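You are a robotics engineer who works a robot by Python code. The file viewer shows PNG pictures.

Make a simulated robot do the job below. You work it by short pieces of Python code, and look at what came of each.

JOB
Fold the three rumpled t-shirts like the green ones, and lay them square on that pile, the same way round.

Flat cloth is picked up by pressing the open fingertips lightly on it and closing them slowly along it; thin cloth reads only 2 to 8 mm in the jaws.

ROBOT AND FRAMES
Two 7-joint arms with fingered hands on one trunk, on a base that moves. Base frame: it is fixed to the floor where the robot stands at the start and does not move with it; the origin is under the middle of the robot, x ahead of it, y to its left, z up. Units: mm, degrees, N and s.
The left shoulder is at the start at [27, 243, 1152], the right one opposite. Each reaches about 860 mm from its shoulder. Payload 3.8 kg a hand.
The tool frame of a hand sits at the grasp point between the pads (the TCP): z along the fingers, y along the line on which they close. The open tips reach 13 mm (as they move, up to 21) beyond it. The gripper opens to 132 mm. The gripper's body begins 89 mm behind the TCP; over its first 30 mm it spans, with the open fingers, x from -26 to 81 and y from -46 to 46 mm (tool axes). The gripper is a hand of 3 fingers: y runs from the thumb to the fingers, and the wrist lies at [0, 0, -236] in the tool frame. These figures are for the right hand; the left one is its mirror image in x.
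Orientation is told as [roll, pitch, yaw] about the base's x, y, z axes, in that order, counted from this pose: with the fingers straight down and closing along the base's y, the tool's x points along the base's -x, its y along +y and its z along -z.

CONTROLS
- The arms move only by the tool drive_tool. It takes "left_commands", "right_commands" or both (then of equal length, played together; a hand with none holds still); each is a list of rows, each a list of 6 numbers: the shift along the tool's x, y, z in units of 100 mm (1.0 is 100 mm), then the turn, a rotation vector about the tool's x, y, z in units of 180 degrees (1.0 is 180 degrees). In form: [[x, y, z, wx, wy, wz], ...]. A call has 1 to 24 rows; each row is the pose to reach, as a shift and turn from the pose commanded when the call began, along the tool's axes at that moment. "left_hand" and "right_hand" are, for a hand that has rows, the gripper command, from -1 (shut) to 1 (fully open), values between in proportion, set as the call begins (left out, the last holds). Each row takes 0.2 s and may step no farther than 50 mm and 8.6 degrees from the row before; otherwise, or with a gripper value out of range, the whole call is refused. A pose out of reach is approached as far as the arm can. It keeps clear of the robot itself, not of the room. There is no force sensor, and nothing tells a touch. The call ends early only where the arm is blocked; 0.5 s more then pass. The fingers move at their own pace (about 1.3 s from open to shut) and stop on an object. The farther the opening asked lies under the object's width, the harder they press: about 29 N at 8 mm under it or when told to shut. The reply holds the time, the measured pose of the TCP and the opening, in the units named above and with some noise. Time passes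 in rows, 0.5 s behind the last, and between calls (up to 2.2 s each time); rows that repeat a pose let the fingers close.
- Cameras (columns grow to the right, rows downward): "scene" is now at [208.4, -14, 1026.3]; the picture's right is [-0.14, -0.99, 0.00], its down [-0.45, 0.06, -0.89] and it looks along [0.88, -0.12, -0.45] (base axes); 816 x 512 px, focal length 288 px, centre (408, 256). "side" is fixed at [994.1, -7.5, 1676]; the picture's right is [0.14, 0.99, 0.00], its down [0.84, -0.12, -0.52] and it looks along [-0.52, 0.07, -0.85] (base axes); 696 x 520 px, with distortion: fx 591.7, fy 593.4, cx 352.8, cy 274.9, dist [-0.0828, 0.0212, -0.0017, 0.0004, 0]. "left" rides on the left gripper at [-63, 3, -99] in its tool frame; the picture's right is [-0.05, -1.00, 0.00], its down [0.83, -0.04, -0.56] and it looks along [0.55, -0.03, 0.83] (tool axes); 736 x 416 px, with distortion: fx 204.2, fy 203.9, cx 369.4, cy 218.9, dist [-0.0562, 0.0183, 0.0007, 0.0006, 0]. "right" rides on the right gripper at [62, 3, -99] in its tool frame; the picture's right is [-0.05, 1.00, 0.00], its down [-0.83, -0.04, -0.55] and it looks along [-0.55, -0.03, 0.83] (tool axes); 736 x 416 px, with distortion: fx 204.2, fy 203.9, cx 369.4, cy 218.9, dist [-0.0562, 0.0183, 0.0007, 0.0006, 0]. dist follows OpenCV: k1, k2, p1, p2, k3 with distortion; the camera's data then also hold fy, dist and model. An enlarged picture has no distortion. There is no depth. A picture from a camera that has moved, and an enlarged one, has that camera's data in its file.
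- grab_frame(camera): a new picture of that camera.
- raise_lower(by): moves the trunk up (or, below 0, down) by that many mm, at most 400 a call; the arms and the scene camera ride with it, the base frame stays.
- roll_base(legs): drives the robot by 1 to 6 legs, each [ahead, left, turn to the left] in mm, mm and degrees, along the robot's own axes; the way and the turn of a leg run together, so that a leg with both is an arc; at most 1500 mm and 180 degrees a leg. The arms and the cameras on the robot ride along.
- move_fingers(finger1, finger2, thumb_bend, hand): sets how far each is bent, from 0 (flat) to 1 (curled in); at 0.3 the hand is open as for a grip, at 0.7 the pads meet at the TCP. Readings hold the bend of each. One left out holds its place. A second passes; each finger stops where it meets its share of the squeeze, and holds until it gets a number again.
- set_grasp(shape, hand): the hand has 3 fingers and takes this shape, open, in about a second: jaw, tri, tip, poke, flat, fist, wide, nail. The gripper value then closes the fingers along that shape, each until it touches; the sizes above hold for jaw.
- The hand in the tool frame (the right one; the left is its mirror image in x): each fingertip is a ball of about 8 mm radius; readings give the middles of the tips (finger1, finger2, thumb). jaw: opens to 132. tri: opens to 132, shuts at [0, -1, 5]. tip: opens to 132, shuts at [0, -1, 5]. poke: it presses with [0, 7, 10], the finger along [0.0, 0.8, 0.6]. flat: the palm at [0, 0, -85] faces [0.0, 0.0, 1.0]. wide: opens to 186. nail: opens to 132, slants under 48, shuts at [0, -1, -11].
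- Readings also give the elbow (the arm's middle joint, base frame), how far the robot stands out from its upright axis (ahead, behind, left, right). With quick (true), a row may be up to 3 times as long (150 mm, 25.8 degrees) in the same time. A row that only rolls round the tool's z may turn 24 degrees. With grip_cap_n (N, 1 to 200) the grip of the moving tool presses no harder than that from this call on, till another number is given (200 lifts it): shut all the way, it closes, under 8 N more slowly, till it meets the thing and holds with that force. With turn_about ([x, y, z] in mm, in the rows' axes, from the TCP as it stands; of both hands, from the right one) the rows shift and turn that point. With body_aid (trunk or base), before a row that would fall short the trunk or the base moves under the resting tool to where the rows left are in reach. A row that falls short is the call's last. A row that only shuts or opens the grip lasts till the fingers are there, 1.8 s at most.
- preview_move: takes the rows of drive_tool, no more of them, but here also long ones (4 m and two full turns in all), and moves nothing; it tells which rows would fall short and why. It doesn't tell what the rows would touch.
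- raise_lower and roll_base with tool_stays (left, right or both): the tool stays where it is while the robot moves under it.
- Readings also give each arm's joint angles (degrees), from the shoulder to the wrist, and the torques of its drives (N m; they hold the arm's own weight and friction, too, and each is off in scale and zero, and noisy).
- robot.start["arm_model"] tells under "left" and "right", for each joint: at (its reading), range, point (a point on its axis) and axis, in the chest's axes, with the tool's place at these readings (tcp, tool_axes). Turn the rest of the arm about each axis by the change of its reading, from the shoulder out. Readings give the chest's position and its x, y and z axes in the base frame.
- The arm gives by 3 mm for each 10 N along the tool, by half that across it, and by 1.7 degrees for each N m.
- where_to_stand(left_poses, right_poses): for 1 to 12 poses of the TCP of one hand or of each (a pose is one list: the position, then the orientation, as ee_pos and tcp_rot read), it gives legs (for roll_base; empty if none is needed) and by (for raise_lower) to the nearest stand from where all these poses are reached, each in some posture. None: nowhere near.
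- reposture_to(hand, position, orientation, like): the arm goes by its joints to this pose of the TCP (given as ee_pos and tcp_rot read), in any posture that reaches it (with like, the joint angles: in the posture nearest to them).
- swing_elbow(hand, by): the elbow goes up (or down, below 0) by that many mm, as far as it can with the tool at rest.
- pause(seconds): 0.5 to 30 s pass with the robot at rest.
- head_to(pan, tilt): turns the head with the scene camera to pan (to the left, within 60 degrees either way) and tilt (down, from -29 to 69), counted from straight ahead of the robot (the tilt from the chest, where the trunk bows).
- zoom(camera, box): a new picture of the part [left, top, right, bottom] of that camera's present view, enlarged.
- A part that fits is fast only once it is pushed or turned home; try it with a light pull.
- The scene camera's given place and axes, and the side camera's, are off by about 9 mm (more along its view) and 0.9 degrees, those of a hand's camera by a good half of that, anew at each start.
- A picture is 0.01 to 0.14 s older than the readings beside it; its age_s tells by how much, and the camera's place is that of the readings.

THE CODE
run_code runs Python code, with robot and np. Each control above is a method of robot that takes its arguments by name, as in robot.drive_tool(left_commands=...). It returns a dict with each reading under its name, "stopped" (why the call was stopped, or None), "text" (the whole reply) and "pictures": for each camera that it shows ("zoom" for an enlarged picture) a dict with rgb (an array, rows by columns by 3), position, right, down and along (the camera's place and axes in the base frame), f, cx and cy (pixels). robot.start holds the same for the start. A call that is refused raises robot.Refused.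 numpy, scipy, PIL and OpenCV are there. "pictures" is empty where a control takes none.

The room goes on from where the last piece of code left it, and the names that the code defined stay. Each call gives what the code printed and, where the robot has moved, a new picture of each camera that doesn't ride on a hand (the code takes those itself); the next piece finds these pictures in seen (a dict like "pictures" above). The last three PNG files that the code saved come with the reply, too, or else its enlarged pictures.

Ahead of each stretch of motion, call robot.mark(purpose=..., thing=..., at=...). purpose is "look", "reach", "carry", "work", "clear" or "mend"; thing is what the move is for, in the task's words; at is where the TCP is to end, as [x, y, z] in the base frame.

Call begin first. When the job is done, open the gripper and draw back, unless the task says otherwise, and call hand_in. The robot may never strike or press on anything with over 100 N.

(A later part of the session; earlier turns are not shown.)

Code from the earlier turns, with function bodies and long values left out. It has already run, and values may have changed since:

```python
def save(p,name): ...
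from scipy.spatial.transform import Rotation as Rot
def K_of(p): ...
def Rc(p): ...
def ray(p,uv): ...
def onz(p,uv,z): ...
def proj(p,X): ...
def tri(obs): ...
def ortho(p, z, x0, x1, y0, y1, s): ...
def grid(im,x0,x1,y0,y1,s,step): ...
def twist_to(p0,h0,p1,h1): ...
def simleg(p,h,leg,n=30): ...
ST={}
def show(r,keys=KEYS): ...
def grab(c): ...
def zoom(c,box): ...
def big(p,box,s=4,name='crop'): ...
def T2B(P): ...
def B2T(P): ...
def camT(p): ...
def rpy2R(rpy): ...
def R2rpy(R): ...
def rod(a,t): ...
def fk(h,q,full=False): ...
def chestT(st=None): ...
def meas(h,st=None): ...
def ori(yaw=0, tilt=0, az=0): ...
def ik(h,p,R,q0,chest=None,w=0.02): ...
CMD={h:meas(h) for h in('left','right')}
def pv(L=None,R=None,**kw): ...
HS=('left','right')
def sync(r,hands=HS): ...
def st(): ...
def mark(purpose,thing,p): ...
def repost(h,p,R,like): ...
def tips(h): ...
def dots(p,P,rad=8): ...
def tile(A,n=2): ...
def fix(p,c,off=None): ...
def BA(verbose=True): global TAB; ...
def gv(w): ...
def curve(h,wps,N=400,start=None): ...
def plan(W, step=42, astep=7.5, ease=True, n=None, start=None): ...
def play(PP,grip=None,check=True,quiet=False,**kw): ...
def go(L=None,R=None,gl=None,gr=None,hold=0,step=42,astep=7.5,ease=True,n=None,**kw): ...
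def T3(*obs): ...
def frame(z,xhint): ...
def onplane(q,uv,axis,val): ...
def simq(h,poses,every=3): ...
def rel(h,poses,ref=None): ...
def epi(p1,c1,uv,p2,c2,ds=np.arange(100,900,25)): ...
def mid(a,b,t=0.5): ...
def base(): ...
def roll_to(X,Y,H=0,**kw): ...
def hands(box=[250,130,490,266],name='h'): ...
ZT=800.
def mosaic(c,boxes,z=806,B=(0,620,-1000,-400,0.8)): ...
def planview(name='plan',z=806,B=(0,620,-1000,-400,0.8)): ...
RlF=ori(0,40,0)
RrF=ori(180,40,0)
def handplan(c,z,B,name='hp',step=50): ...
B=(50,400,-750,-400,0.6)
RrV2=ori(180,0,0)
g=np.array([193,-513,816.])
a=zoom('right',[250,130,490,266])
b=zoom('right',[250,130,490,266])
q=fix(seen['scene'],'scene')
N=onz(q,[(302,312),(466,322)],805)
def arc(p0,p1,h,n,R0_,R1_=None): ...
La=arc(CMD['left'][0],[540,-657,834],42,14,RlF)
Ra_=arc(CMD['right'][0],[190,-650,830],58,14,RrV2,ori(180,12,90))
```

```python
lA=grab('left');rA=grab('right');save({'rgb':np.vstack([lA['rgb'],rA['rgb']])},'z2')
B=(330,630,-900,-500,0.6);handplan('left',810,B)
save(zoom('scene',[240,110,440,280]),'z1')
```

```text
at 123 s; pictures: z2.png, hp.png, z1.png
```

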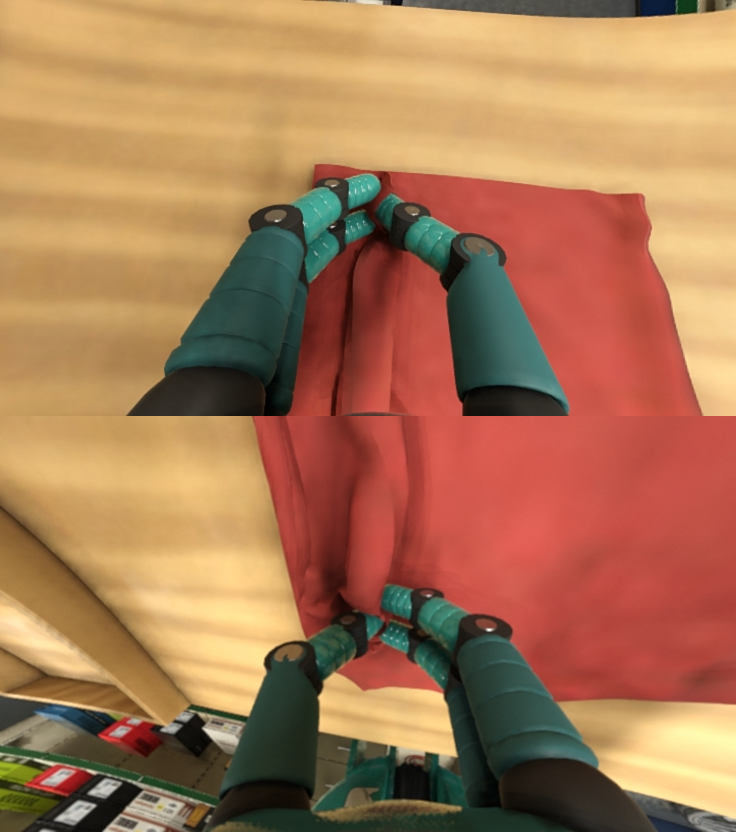

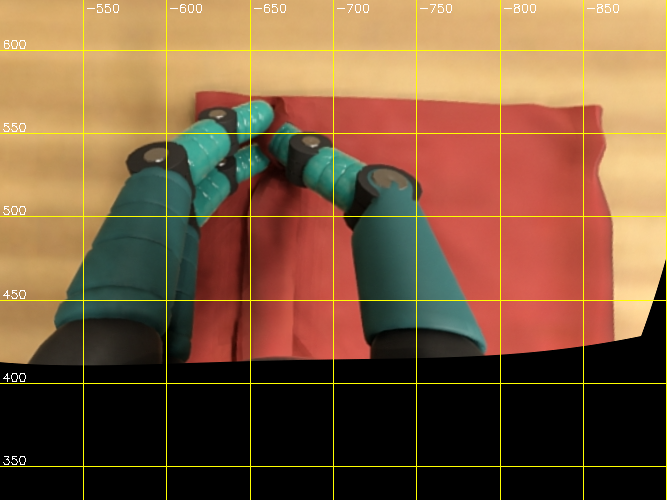

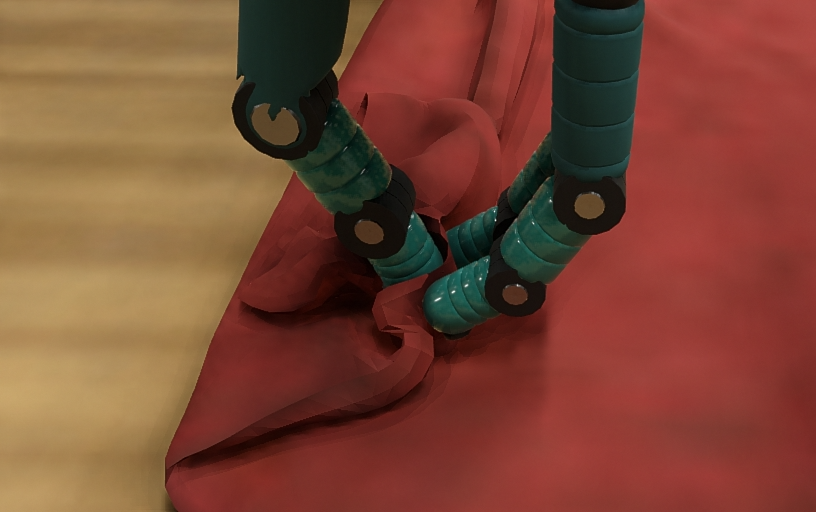

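```python
r=go(L=[([541,-643,831],RlF)],R=[([188,-674,829],ori(180,14,90))],step=8,quiet=True)
mark('clear','red t-shirt left side',[188,-680,880])
r=go(L=[([541,-645,832],RlF)],R=[([188,-677,830],None)],gl=26,gr=30,hold=1,check=False,quiet=True)
mark('reach','red t-shirt right side',[190,-880,816])
RlV=ori(0,0,0)
Lw=[([538,-648,875],RlF),([430,-640,960],ori(0,25,-20)),([250,-720,975],ori(0,14,-80)),([190,-860,940],ori(0,10,-90))]
Rw=[([188,-680,875],ori(180,14,90)),([200,-880,950],ori(180,10,30)),([400,-900,950],ori(180,28,0)),([530,-850,915],RrF)]
PP=plan({'left':Lw,'right':Rw})
def armpts(h,poses):
    q=np.array(ST[h+'_joint angles']);c,C=chestT();out=[]
    for p_,R_ in poses:
        q,e=ik(h,p_,R_,q);pp,RR,P,A=fk(h,q,True);el=c+C@P[3];w=p_-236*R_[:,2]
        out.append(np.vstack([np.linspace(el,w,8),np.linspace(w,p_,8),[p_+R_@np.array([(-1 if h=='left' else 1)*65,0,-100])]]))
    return out
def clear(PP):
    a=armpts('left',PP['left']);b=armpts('right',PP['right']);print('arm axis distance',[int(np.linalg.norm(x[:,None]-y[None],axis=2).min()) for x,y in zip(a,b)])
clear(PP)
r=play(PP,{'left':42,'right':38})
planview()
```

```text
arm axis distance [166, 173, 195, 219, 245, 273, 297, 285, 256, 226, 212, 213, 193, 164, 140, 127, 122]
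left [ 189.6 -858.7  938.3] err [-0.4  1.3 -1.7] z [ 0.  -0.2 -1. ] w 41.5 q [122.  18. -95.  86. -70.  61.  -2.]
right [ 528.6 -848.6  916.5] err [-1.4  1.4  1.5] z [ 0.7 -0.  -0.8] w 38.4 q [ 110.   42. -112.   70. -108.   38.  -19.]
t 130.1 base [-198.3 -692.3] 0.1 chest [-197.6 -696.1 1161.9] stopped None
at 130 s; pictures: scene, side, plan.png
```

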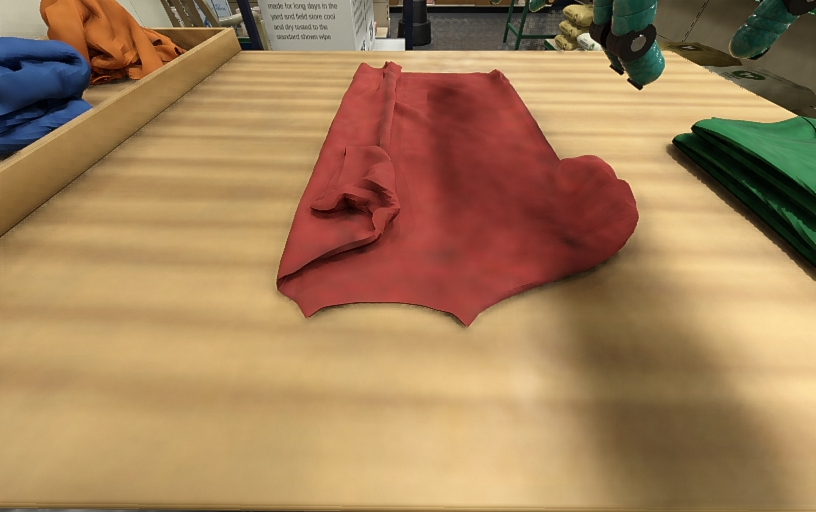

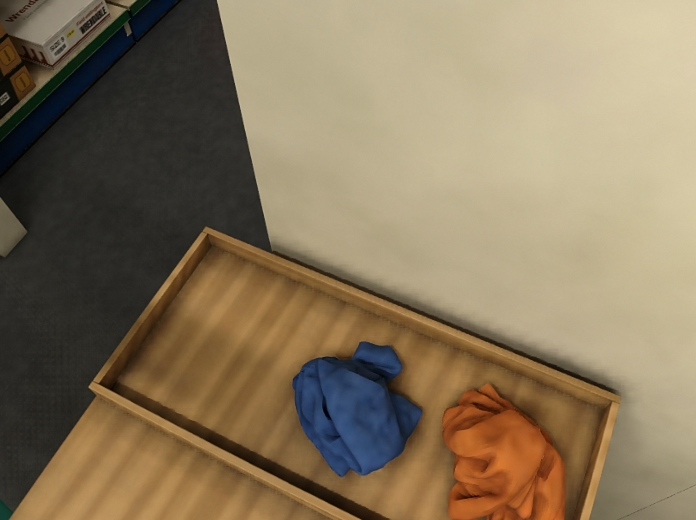

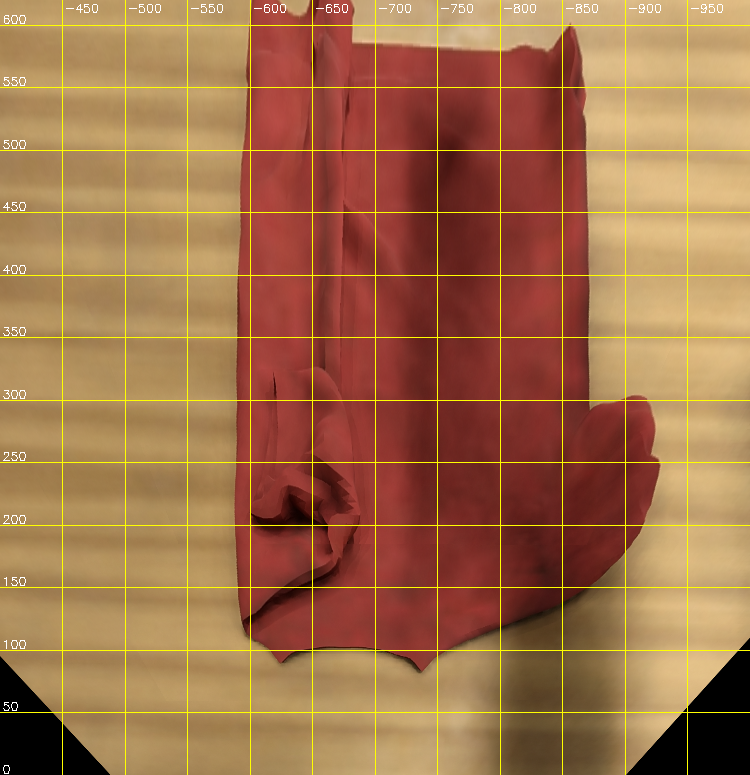

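```python
a=handplan('left',814,(80,380,-1000,-700,0.6),None);b=handplan('right',810,(380,680,-1000,-700,0.6),None);save({'rgb':np.hstack([a,b])},'hp')
print(B2T(ST['right_elbow']),B2T(ST['left_elbow']))
```

```text
[  158.4 -1008.1  1224.2] [ 149.2 -534.1 1261.9]
at 130 s; pictures: hp.png
```

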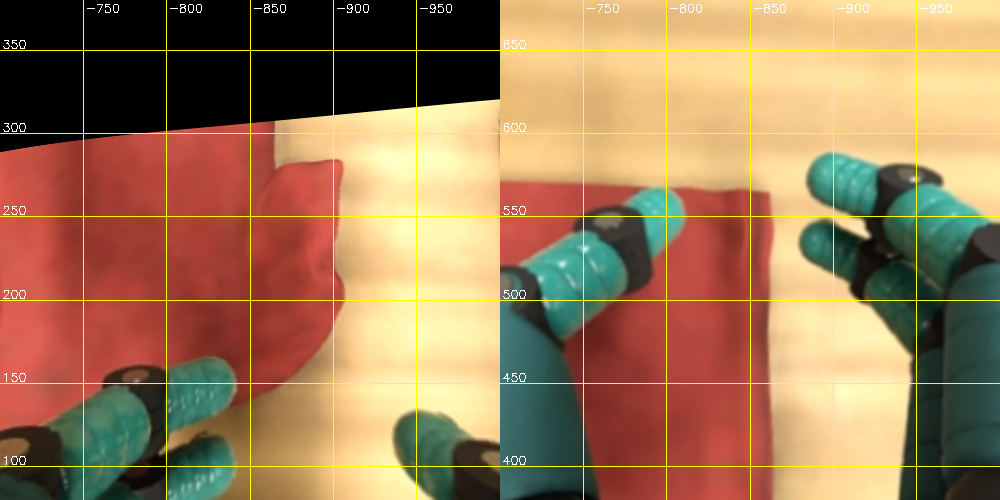

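```python
def rollz(R,deg): return R@Rot.from_euler('z',deg,degrees=True).as_matrix()
def balls(R,w): 
    y=w/2+8;return np.array([[12,y,5],[-12,y,5],[0,-y-1,4]])@R.T
RrK=rollz(ori(180,35,0),-22);print(balls(RrK,28),balls(RrK,0))
gR=np.array([545,-850,0.]);gR[2]=ZT+8.5-balls(RrK,28)[:,2].min()-0.5;gL=np.array([196,-888,816.5]);print(gR)
PP=plan({'left':[(gL+[0,4,40],RlV),(gL,RlV)],'right':[(gR+[-3,0,40],RrK),(gR,RrK)]},step=24,astep=5);clear(PP)
r=play(PP,{'left':40,'right':28})
hands();
```

```text
[[ 18.7 -15.9   7. ]
 [  0.5 -24.9  -5.8]
 [ -4.8  21.3  -8.2]] [[ 14.4  -2.9   4. ]
 [ -3.8 -11.9  -8.8]
 [ -0.5   8.3  -5.2]]
[ 545.  -850.   816.2]
arm axis distance [125, 116, 105, 96, 88, 83, 80, 79]
left [ 195.2 -885.2  815.5] err [-0.8  2.8 -1. ] z [-0.  0. -1.] w 40.0 q [ 112.   -2. -102.   61.  -73.   65.   -8.]
right [ 544.2 -849.5  819.6] err [-0.8  0.5  3.4] z [ 0.6  0.  -0.8] w 27.6 q [  98.   31. -110.   48.  -95.   35.  -59.]
t 132.2 base [-198.3 -692.3] 0.1 chest [-198.2 -694.6 1161.3] stopped None
at 132 s; pictures: scene, side, h.png
```

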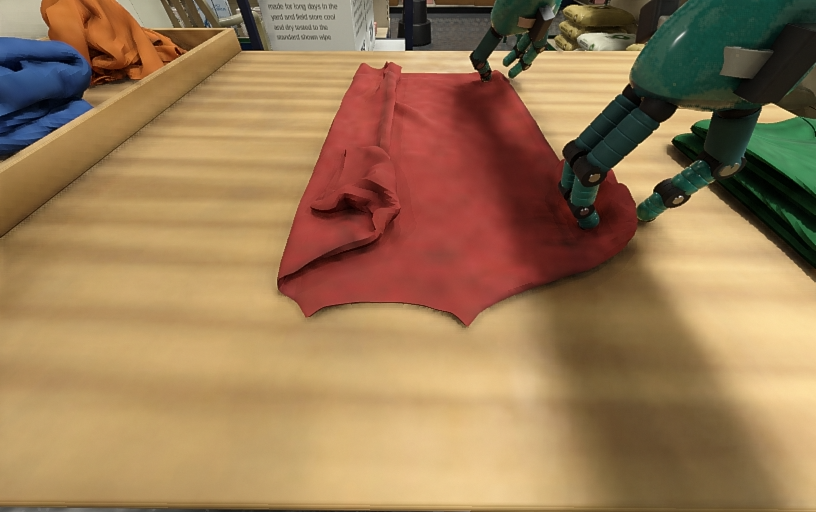

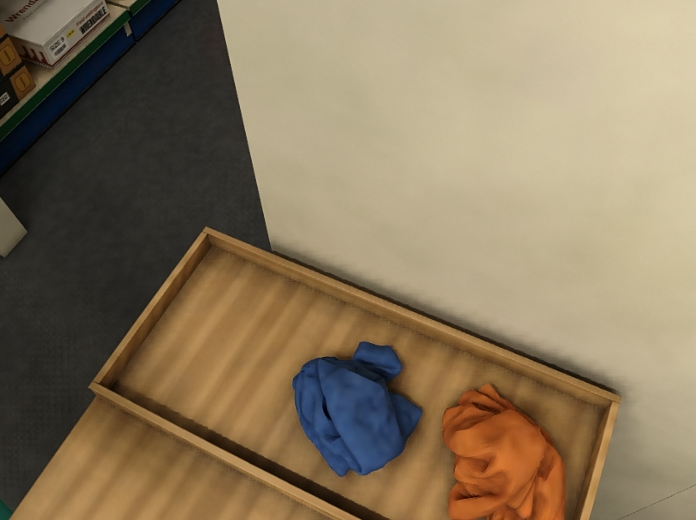

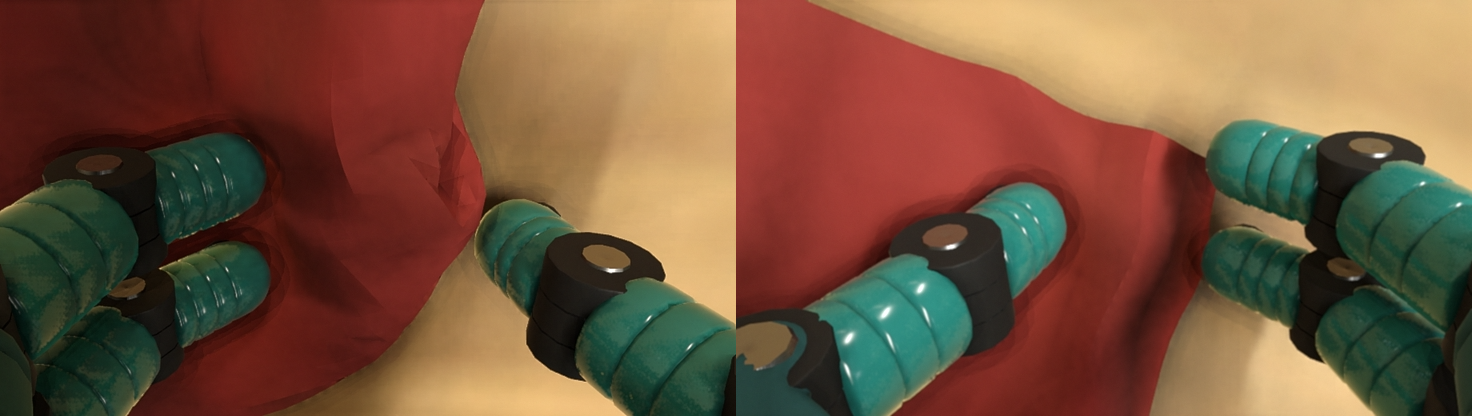

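```python
def realclear():
    A=[]
    for h in HS:
        p_,R_=meas(h);w=p_-236*R_[:,2];A.append(np.vstack([np.linspace(B2T(ST[h+'_elbow']),w,20),np.linspace(w,p_,20)]))
    return np.linalg.norm(A[0][:,None]-A[1][None],axis=2).min()
print(realclear(),ST['left_joint torques'],ST['right_joint torques'])
r=go(L=[([196,-874,816.5],RlV)],R=[([543,-841,818.5],RrK)],gl=0,gr=0,n=3,hold=3,check=False,grip_cap_n=7)
print(realclear());hands();
q=fix(zoom('scene',[0,0,816,512]),'scene')
```

```text
83.42096275272809 [13.88, 4.9, 4.43, -1.4, -0.01, -0.04, -0.05] [15.07, 4.41, 2.7, -1.95, 0.06, 0.15, 0.02]
left [ 195.2 -873.8  816.3] err [-0.8  0.2 -0.2] z [ 0.  0. -1.] w 0.3 q [ 114.    0. -104.   66.  -72.   63.   -7.]
right [ 543.8 -841.4  819.7] err [ 0.8 -0.4  1.2] z [ 0.6  0.  -0.8] w 0.1 q [ 100.   31. -111.   49.  -96.   35.  -56.]
t 133.9 base [-198.3 -692.3] 0.1 chest [-195.8 -697.  1159.6] stopped None
86.41554232360649
at 134 s; pictures: scene, side, h.png
```

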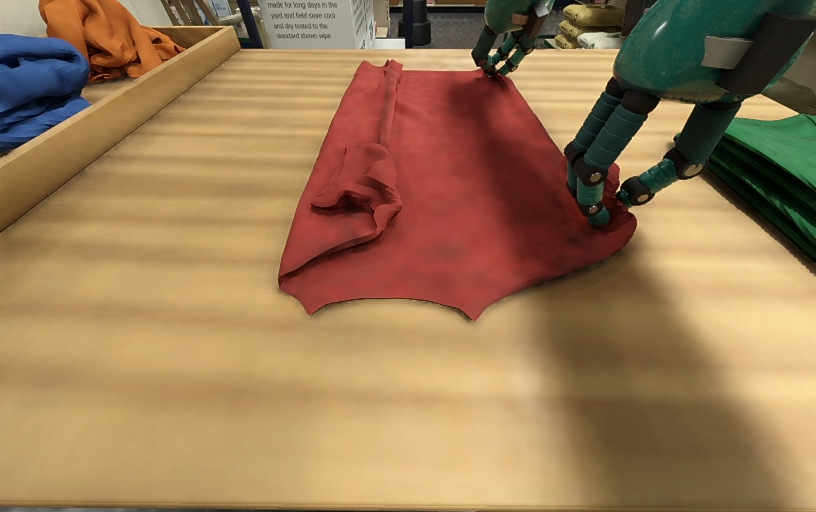

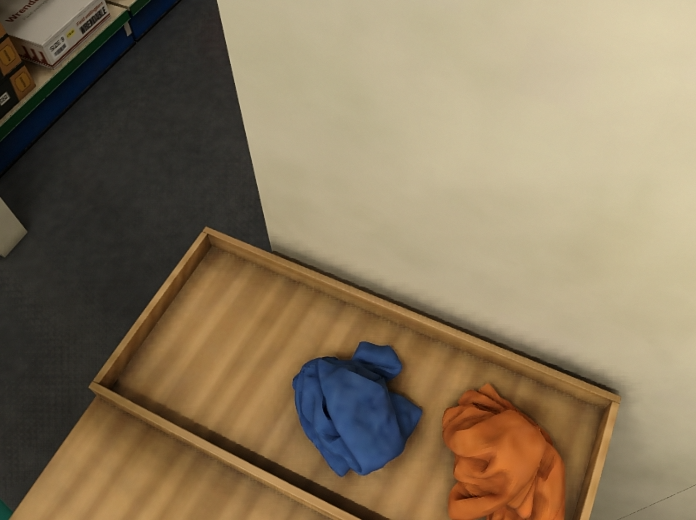

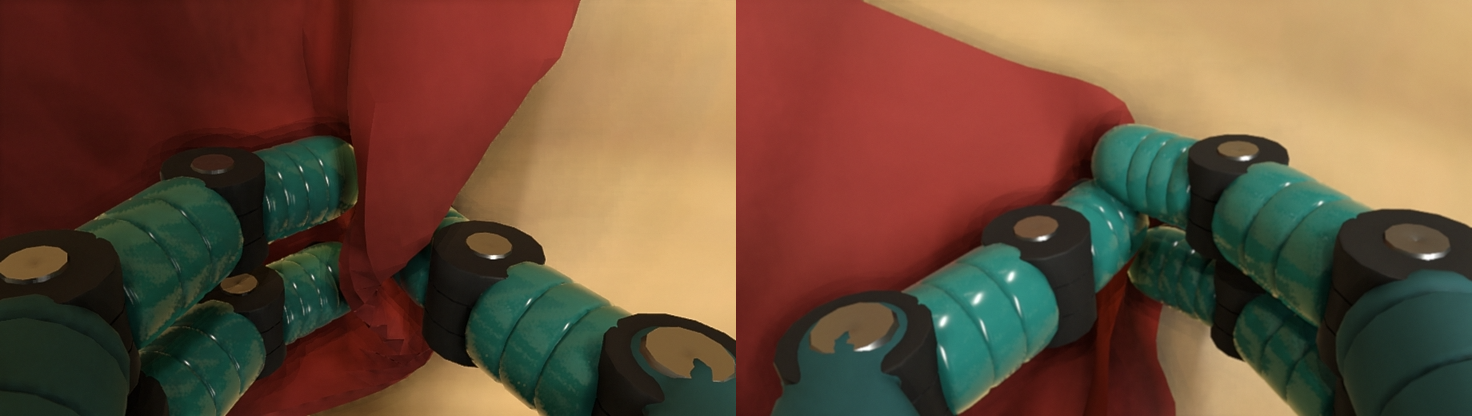

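```python
La=arc(CMD['left'][0],[192,-684,842],72,14,RlV,ori(0,16,-90))
La=[(p,mid(RlV,ori(0,16,-90),min(1,(i+1)/5))) for i,(p,_) in enumerate(La)]
Ra_=arc(CMD['right'][0],[543,-741,834],42,14,RrK,rollz(ori(180,40,0),-10))
clear({'left':La,'right':Ra_})
mark('work','red t-shirt right side',[192,-684,842])
r=play({'left':La[:3],'right':Ra_[:3]},{'left':0,'right':0},grip_cap_n=200)
hands();
```

```text
arm axis distance [95, 106, 121, 138, 140, 142, 145, 149, 153, 158, 164, 168, 172, 175]
left [ 194.4 -850.9  864.7] err [-1.2  2.4  0.5] z [-0.  -0.2 -1. ] w 0.3 q [ 117.   15. -101.   84.  -74.   54.   -2.]
right [ 544.2 -828.6  846.3] err [ 1.2  1.5 -0.1] z [ 0.6  0.  -0.8] w 0.1 q [ 103.   32. -113.   53.  -97.   36.  -50.]
t 135.5 base [-198.3 -692.3] 0.1 chest [-195.5 -696.6 1159.9] stopped None
at 136 s; pictures: scene, side, h.png
```

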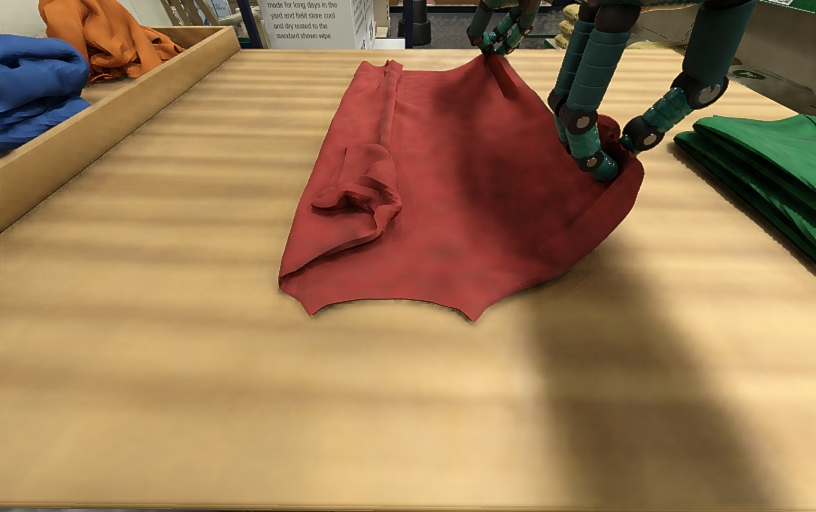

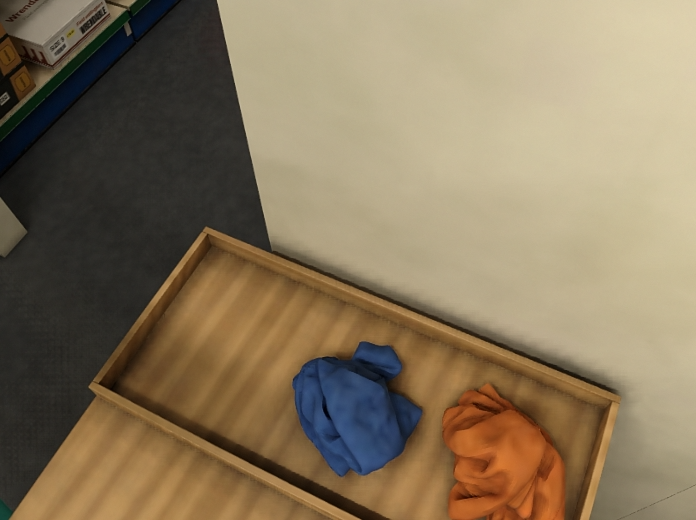

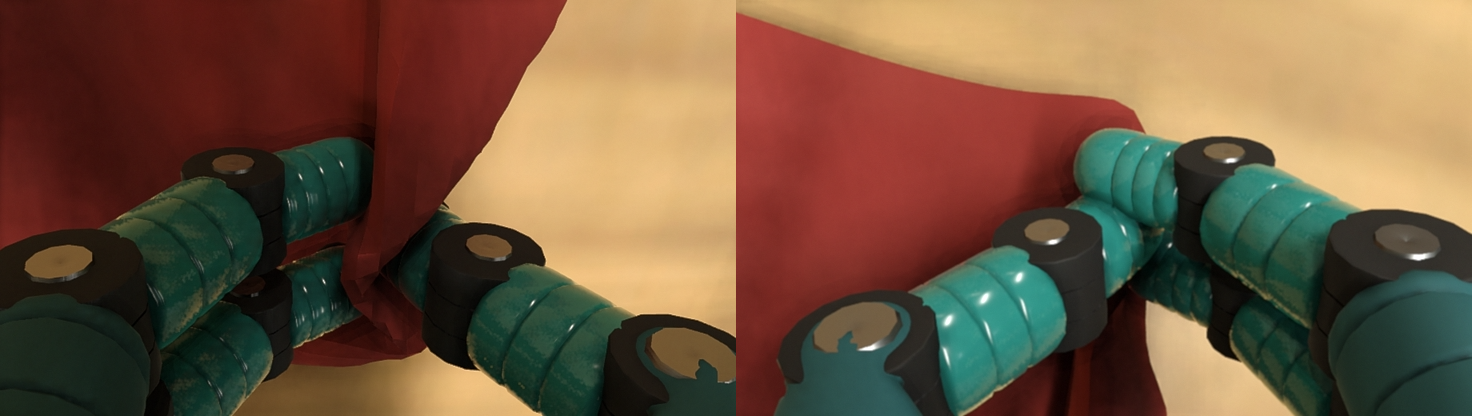

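```python
r=play({'left':La[3:],'right':Ra_[3:]})
a=handplan('left',812,(80,630,-900,-500,0.8),None);b=handplan('right',812,(80,630,-900,-500,0.8),None);c=mosaic('scene',[[200,30,620,340]],808,(80,630,-900,-500,0.8));save({'rgb':np.hstack([a,b,c])},'hp')
```

```text
left [ 191.7 -683.7  841.8] err [-0.3  0.3 -0.2] z [-0.  -0.3 -1. ] w 0.3 q [ 110.   45. -108.  113.  -88.   41.   -3.]
right [ 543.4 -742.2  834.4] err [ 0.4 -1.2  0.4] z [ 0.7  0.  -0.8] w 0.1 q [ 102.   19. -113.   45. -104.   37.  -30.]
t 138.8 base [-198.3 -692.4] 0.1 chest [-196.9 -695.7 1159.3] stopped None
at 139 s; pictures: scene, side, hp.png
```

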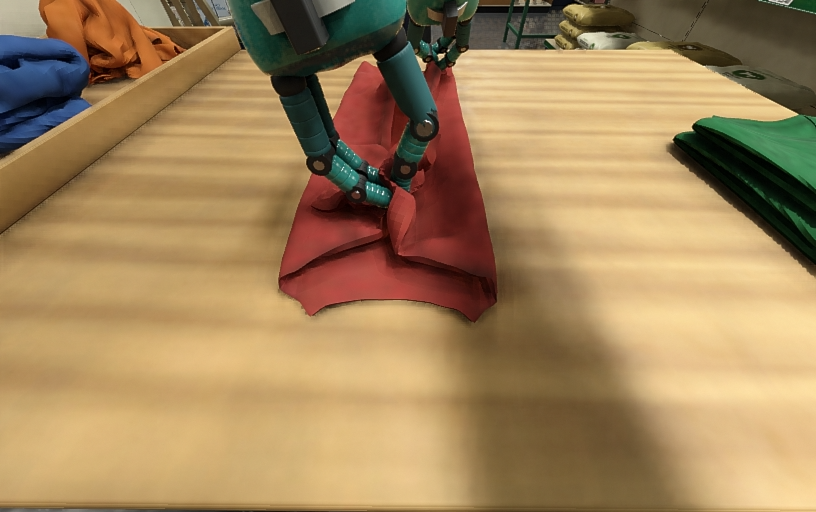

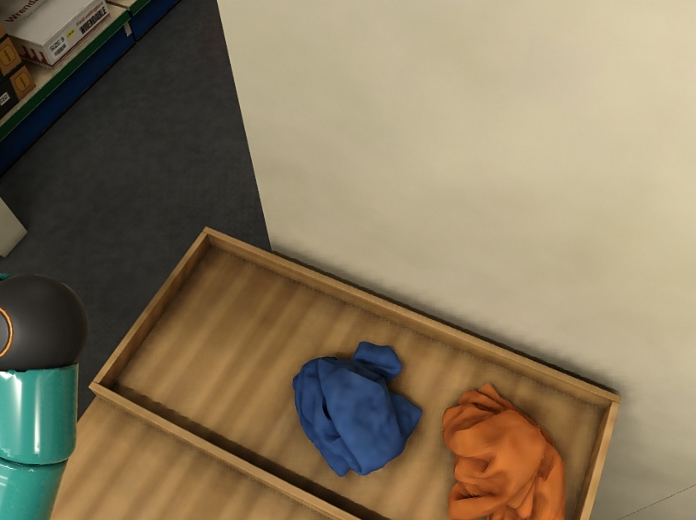

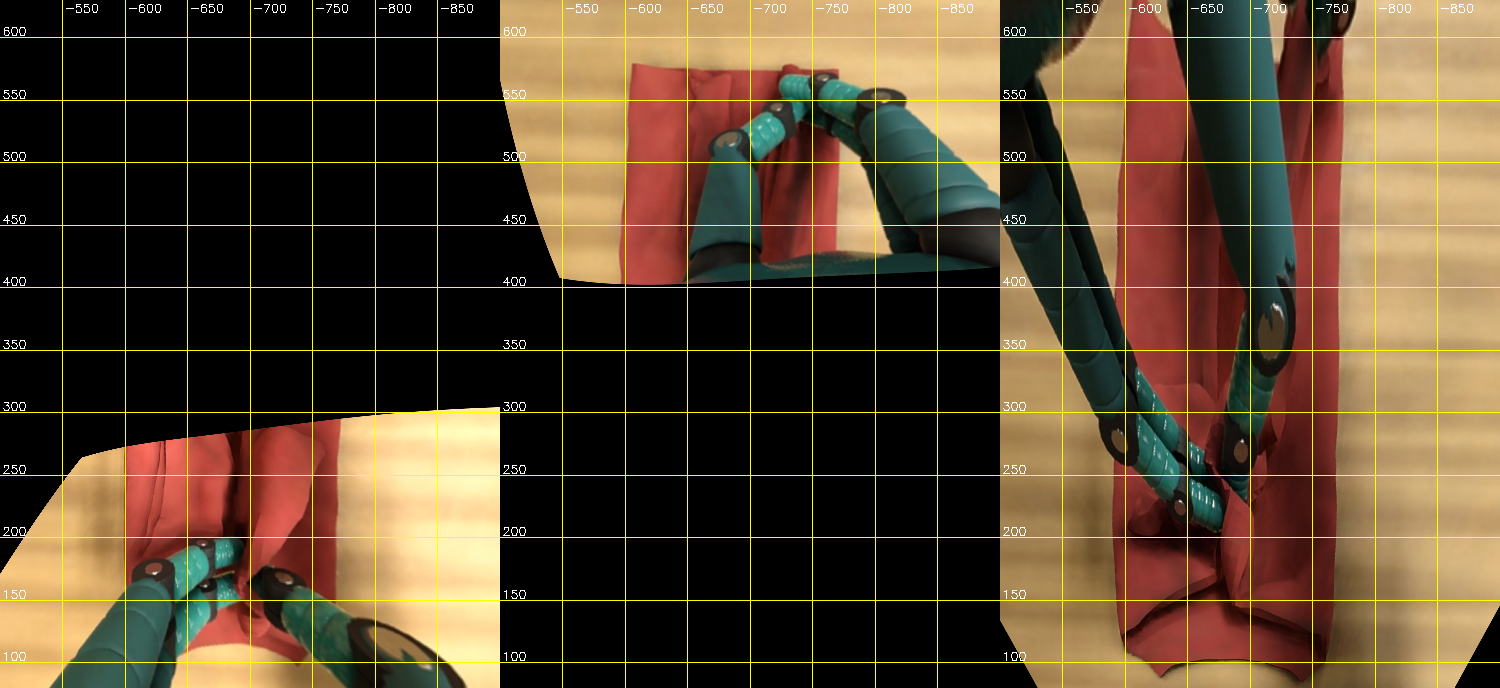

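```python
r=go(L=[([192,-702,836],None)],R=[([544,-760,828],None)],step=8,quiet=True)
mark('clear','red t-shirt right side',[192,-700,900])
r=go(L=[([192,-700,837],None)],R=[([544,-762,830],None)],gl=28,gr=26,hold=1,check=False,quiet=True)
mark('reach','red t-shirt shoulders',[120,-610,816])
Lw=[([190,-696,885],CMD['left'][1]),([180,-620,950],ori(0,12,-90)),([175,-590,950],ori(0,12,-90))]
Rw=[([540,-765,875],CMD['right'][1]),([420,-820,955],ori(180,25,15)),([300,-815,960],ori(180,15,60))]
PP=plan({'left':Lw,'right':Rw});clear(PP)
r=play(PP)
B=(50,630,-900,-500,0.8)
a=handplan('left',812,B,None);b=handplan('right',812,B,None);c=mosaic('scene',[[200,30,620,340]],808,B);save({'rgb':np.hstack([a,b,c])},'hp')
save(zoom('scene',[240,50,560,340]),'z1')
```

```text
arm axis distance [179, 189, 214, 238, 259, 268, 270, 266, 257]
left [ 173.9 -587.4  949.1] err [-1.1  2.6 -0.9] z [ 0.  -0.2 -1. ] w 27.3 q [ 122.   67. -106.  126.  -75.   53.  -14.]
right [ 297.5 -817.   960.6] err [-2.5 -2.   0.6] z [ 0.1  0.2 -1. ] w 27.0 q [ 119.   63. -106.  105.  -72.   53.  -30.]
t 144.0 base [-198.3 -692.3] 0.1 chest [-197.2 -695.5 1159.4] stopped None
at 144 s; pictures: scene, side, hp.png, z1.png
```

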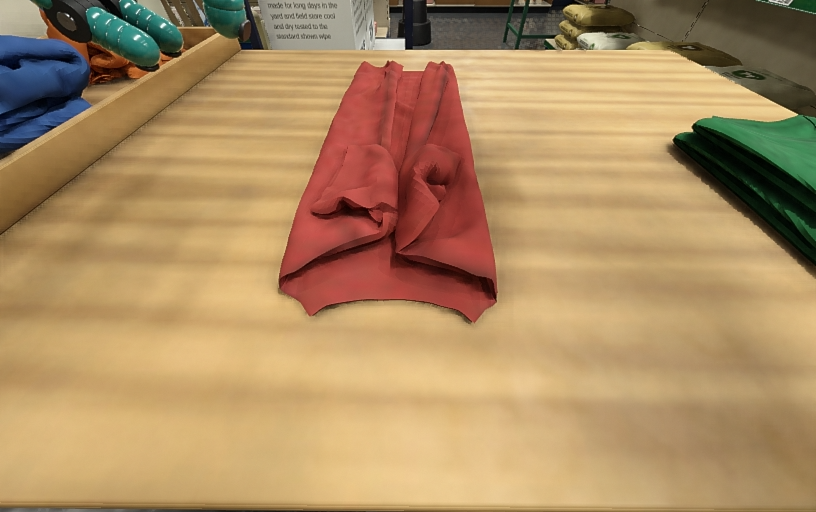

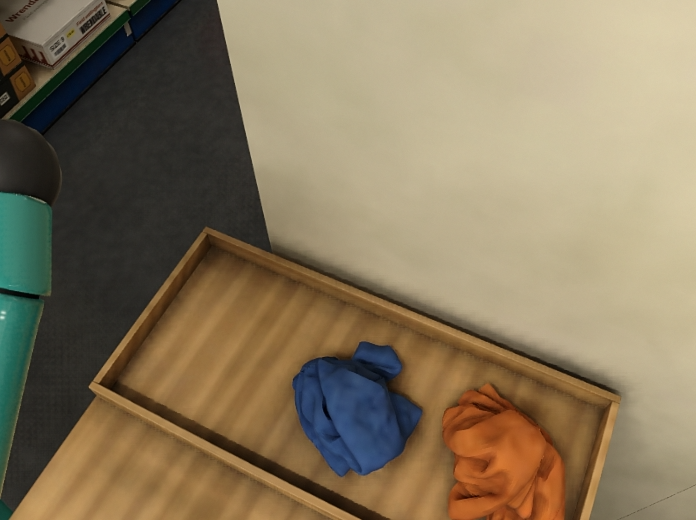

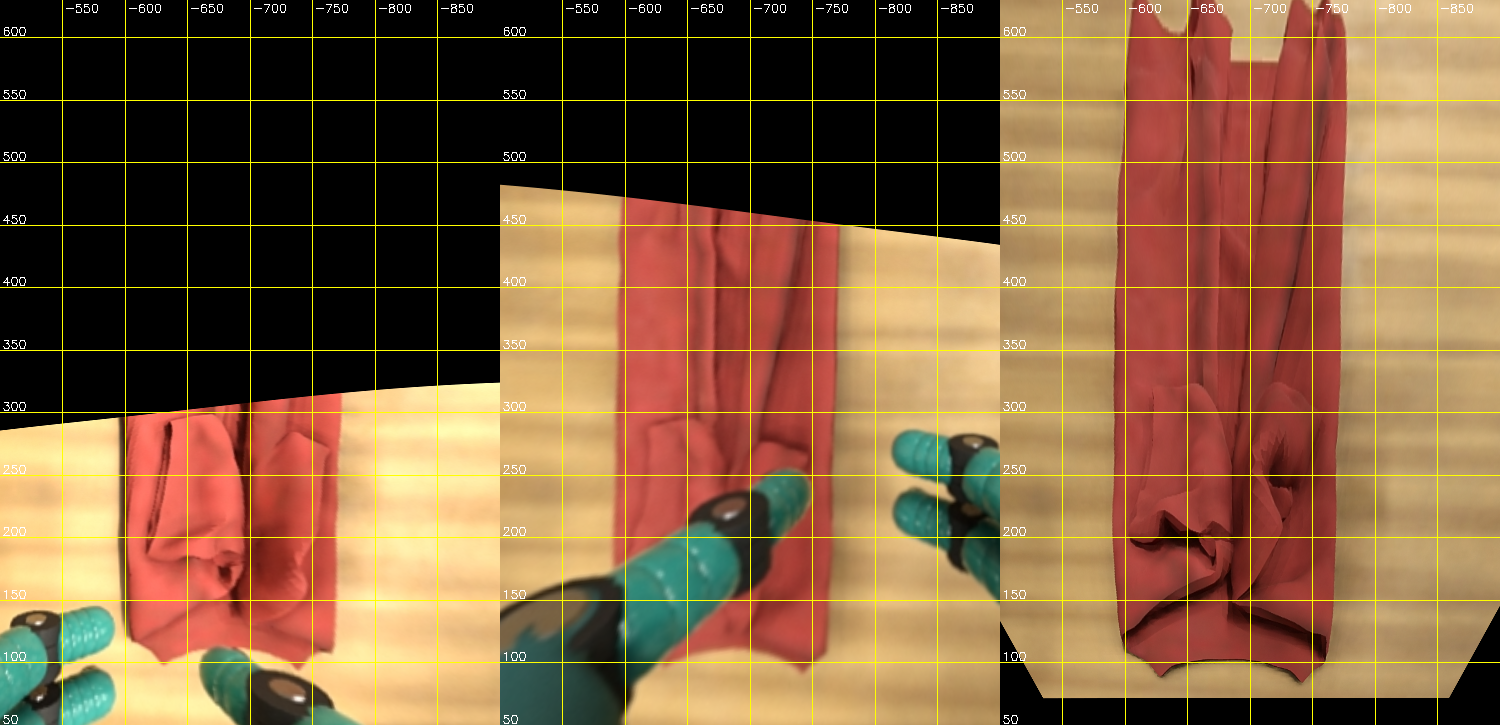

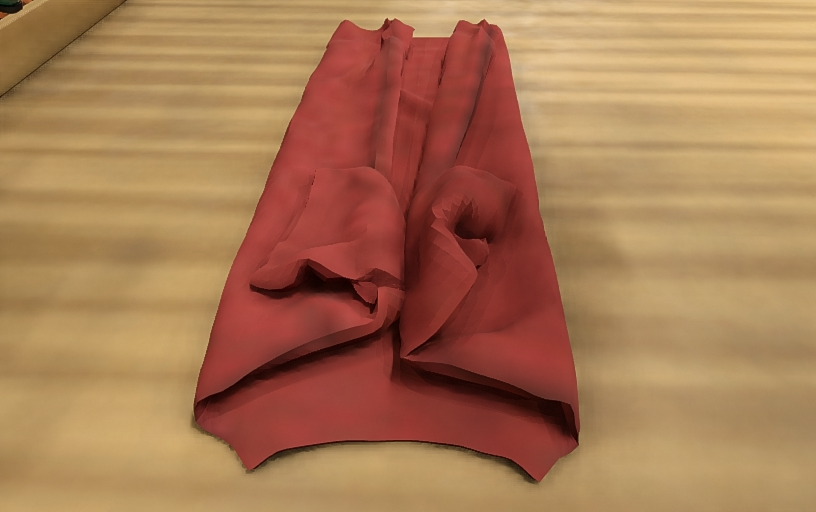

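```python
def oriX(h,fwd,inw):
    s=1 if h=='left' else -1
    return rod(np.array([0,-1,0.]),np.radians(fwd))@rod(np.array([-s,0,0.]),np.radians(inw))@ori(90)
RlC=oriX('left',7,10);RrC=oriX('right',7,10);print(RlC[:,2],RrC[:,2],balls(RlC,42))
zc=ZT+8.5-balls(RlC,42)[:2,2].min()-0.5
gL=np.array([111,-615,zc]);gR=np.array([108,-745,zc]);print(zc)
PP=plan({'left':[(gL+[8,3,55],RlC),(gL,RlC)],'right':[(gR+[12,-3,55],RrC),(gR,RrC)]},step=30);clear(PP)
mark('reach','red t-shirt shoulders',gL)
r=play(PP,{'left':42,'right':42})
hands();
```

```text
[ 0.1 -0.2 -1. ] [ 0.1  0.2 -1. ] [[-28.4 -12.7  -6.4]
 [-27.9  10.9 -10.5]
 [ 30.3  -0.7  -0.3]]
818.4897926513374
arm axis distance [248, 232, 217, 203, 191, 180, 170, 162, 154, 148, 143, 138, 133, 131, 130]
left [ 111.3 -614.   818.6] err [0.3 1.  0.1] z [ 0.1 -0.2 -1. ] w 41.7 q [ 108.   51. -113.  136. -122.   51.  117.]
right [ 107.  -744.9  820. ] err [-1.   0.1  1.5] z [ 0.1  0.2 -1. ] w 42.2 q [ 111.   43. -114.  134. -121.   50.  123.]
t 147.5 base [-198.4 -692.4] 0.1 chest [-195.8 -696.1 1159.2] stopped None
at 147 s; pictures: scene, side, h.png
```

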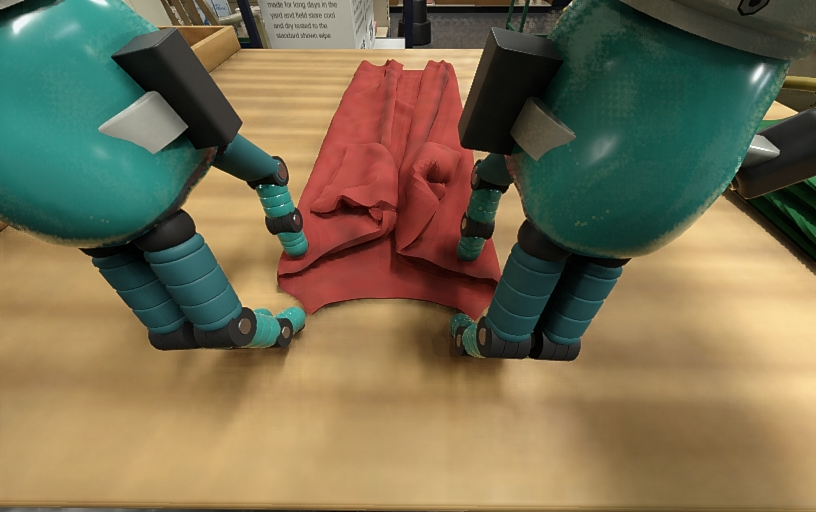

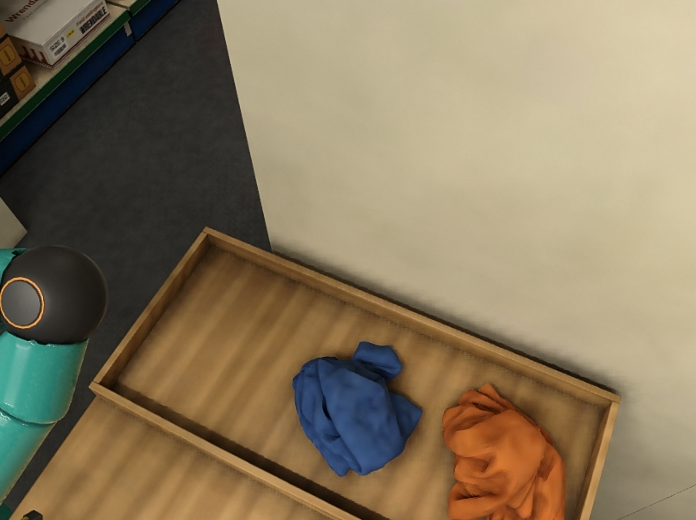

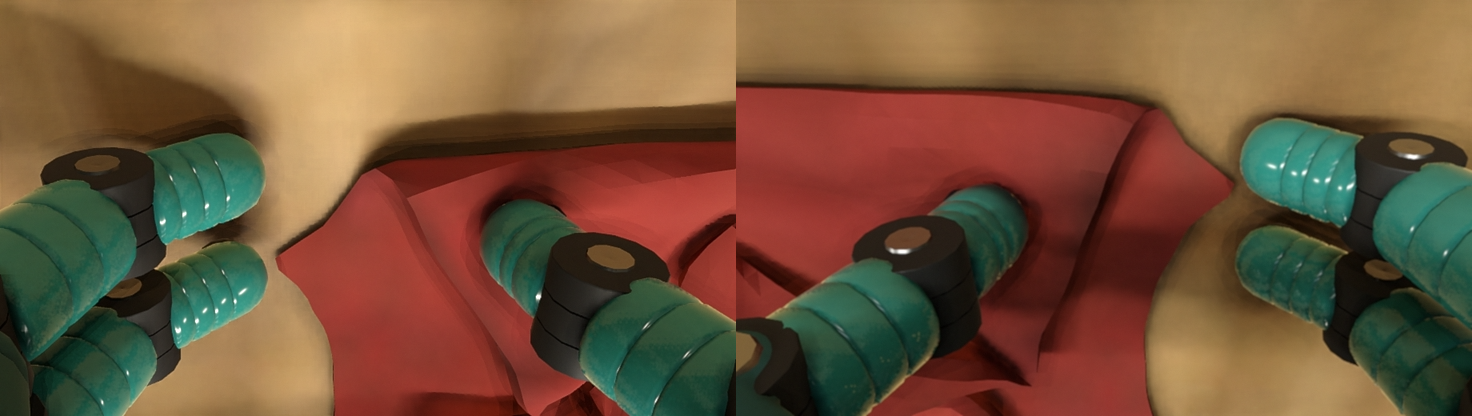

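```python
r=go(L=[(gL+[18,0,0],None)],R=[(gR+[18,-2,0.5],None)],gl=0,gr=0,n=3,hold=3,check=False,grip_cap_n=7)
hands();
```

```text
left [ 129.7 -614.4  819.1] err [0.7 0.6 0.6] z [ 0.1 -0.2 -1. ] w 0.0 q [ 109.   51. -114.  133. -119.   49.  114.]
right [ 126.1 -747.6  820.2] err [ 0.1 -0.6  1.2] z [ 0.1  0.2 -1. ] w 1.6 q [ 112.   44. -115.  131. -118.   48.  119.]
t 149.2 base [-198.3 -692.3] 0.1 chest [-195.3 -696.2 1158.9] stopped None
at 150 s; pictures: scene, side, h.png
```

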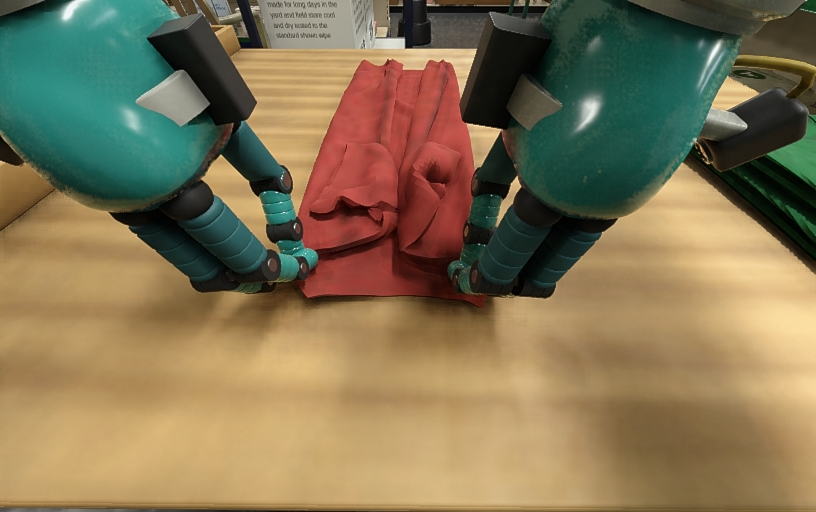

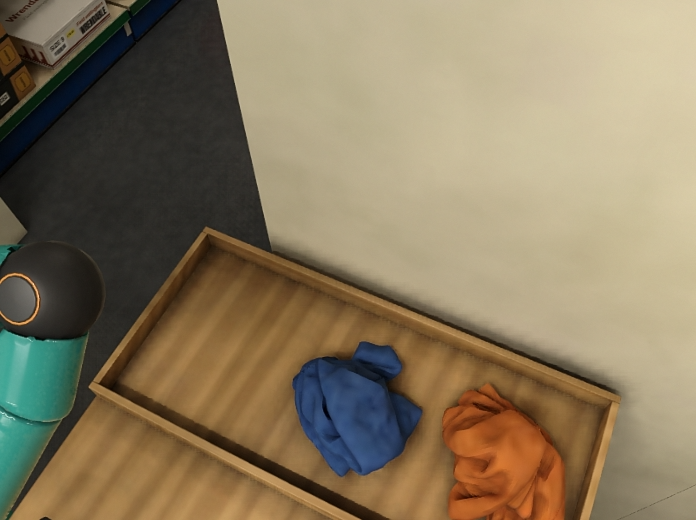

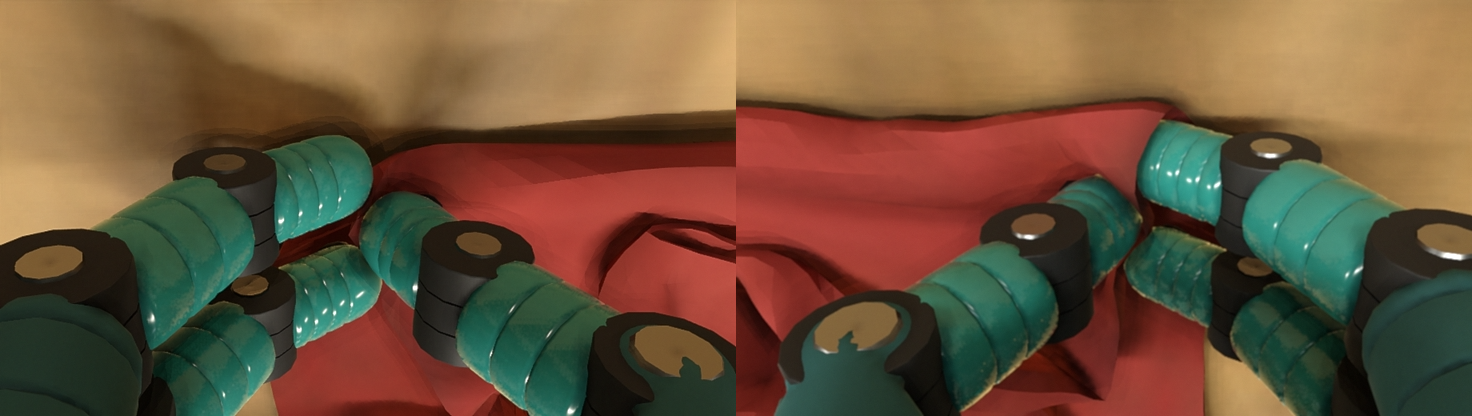

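```python
RlCe=oriX('left',36,14);RrCe=oriX('right',36,14)
def arc2(p0,p1,h,n,R0_,R1_,rp=1.0):
    return [(p,mid(R0_,R1_,((i+1)/n)**rp)) for i,(p,_) in enumerate(arc(p0,p1,h,n,R0_))]
La=arc2(CMD['left'][0],[520,-624,845],175,22,RlC,RlCe);Ra_=arc2(CMD['right'][0],[518,-756,845],175,22,RrC,RrCe)
pv(La,Ra_)
mark('work','red t-shirt cross fold',[520,-624,845])
r=play({'left':La[:2],'right':Ra_[:2]},{'left':0,'right':0},grip_cap_n=200)
hands();
```

```text
every row is in reach
left [ 135.4 -615.3  868.6] err [-1.5 -0.1  0.3] z [ 0.2 -0.2 -1. ] w 0.0 q [ 114.   55. -111.  136. -114.   50.  112.]
right [ 133.4 -748.4  870.1] err [-0.5 -1.2  1.3] z [ 0.2  0.2 -1. ] w 0.0 q [ 118.   48. -113.  134. -113.   49.  117.]
t 151.1 base [-198.3 -692.3] 0.1 chest [-197.7 -694.8 1160.1] stopped None
at 152 s; pictures: scene, side, h.png
```

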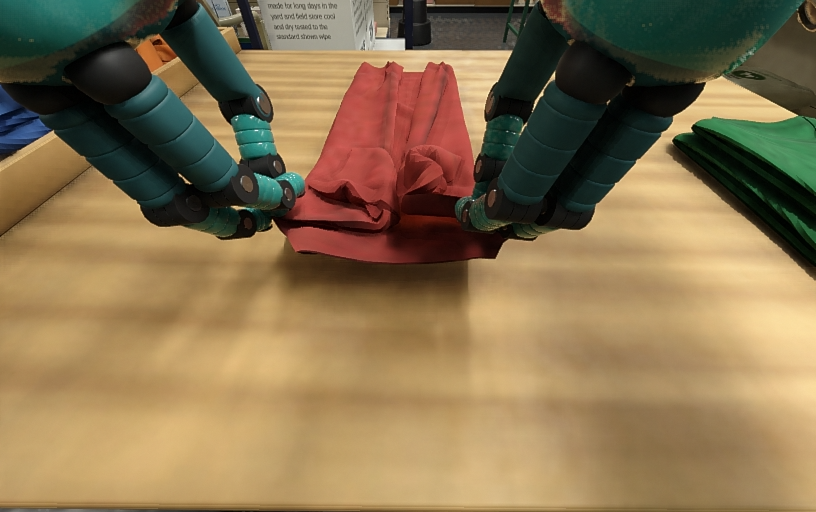

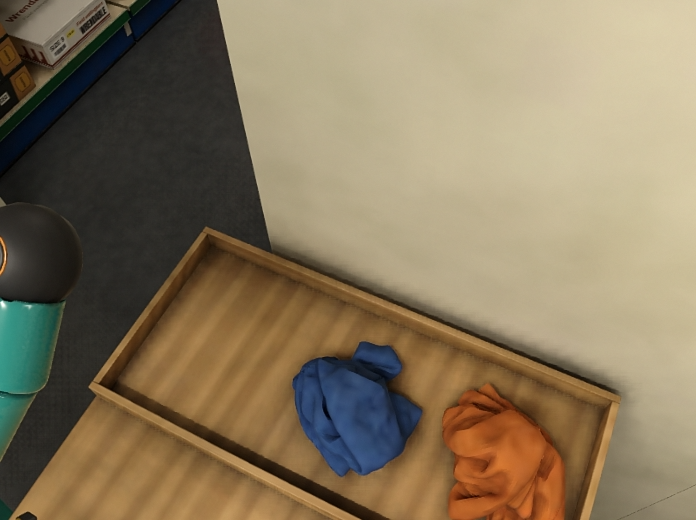

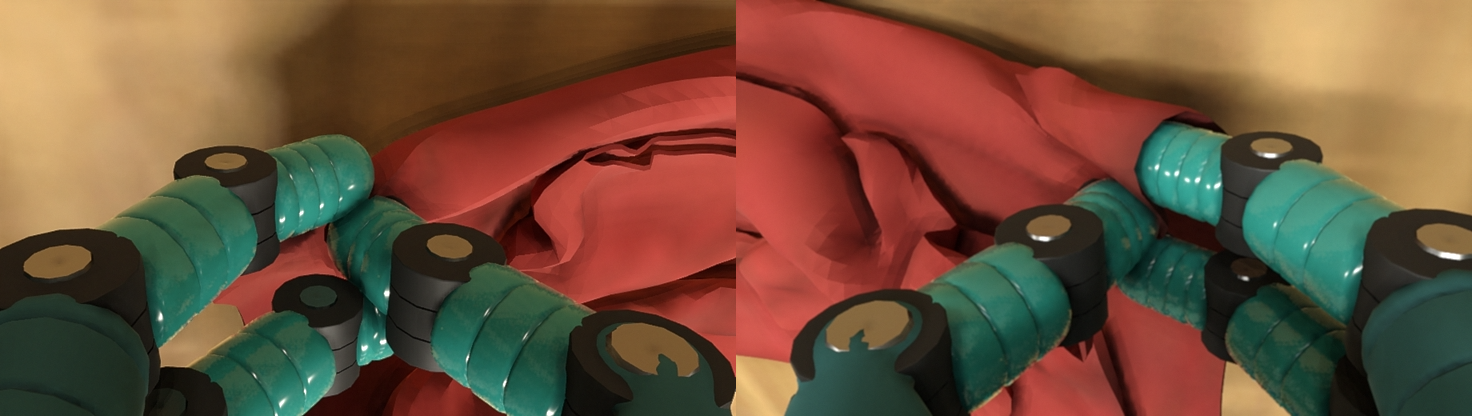

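```python
r=play({'left':La[2:],'right':Ra_[2:]})
B=(250,650,-880,-500,0.7)
lA=grab('left');rA=grab('right');save({'rgb':np.vstack([lA['rgb'],rA['rgb']])},'z2')
save(zoom('scene',[300,10,520,160]),'z1')
```

```text
left [ 518.3 -622.7  846. ] err [-1.7  1.3  1. ] z [ 0.6 -0.2 -0.8] w 0.0 q [ 101.   35. -107.   61.  -97.   28.   58.]
right [ 515.9 -755.8  845.5] err [-2.1  0.2  0.5] z [ 0.6  0.2 -0.8] w 0.0 q [ 102.   33. -109.   61.  -97.   26.   60.]
t 156.0 base [-198.3 -692.4] 0.1 chest [-194.9 -694.9 1158.5] stopped None
at 157 s; pictures: scene, side, z2.png, z1.png
```

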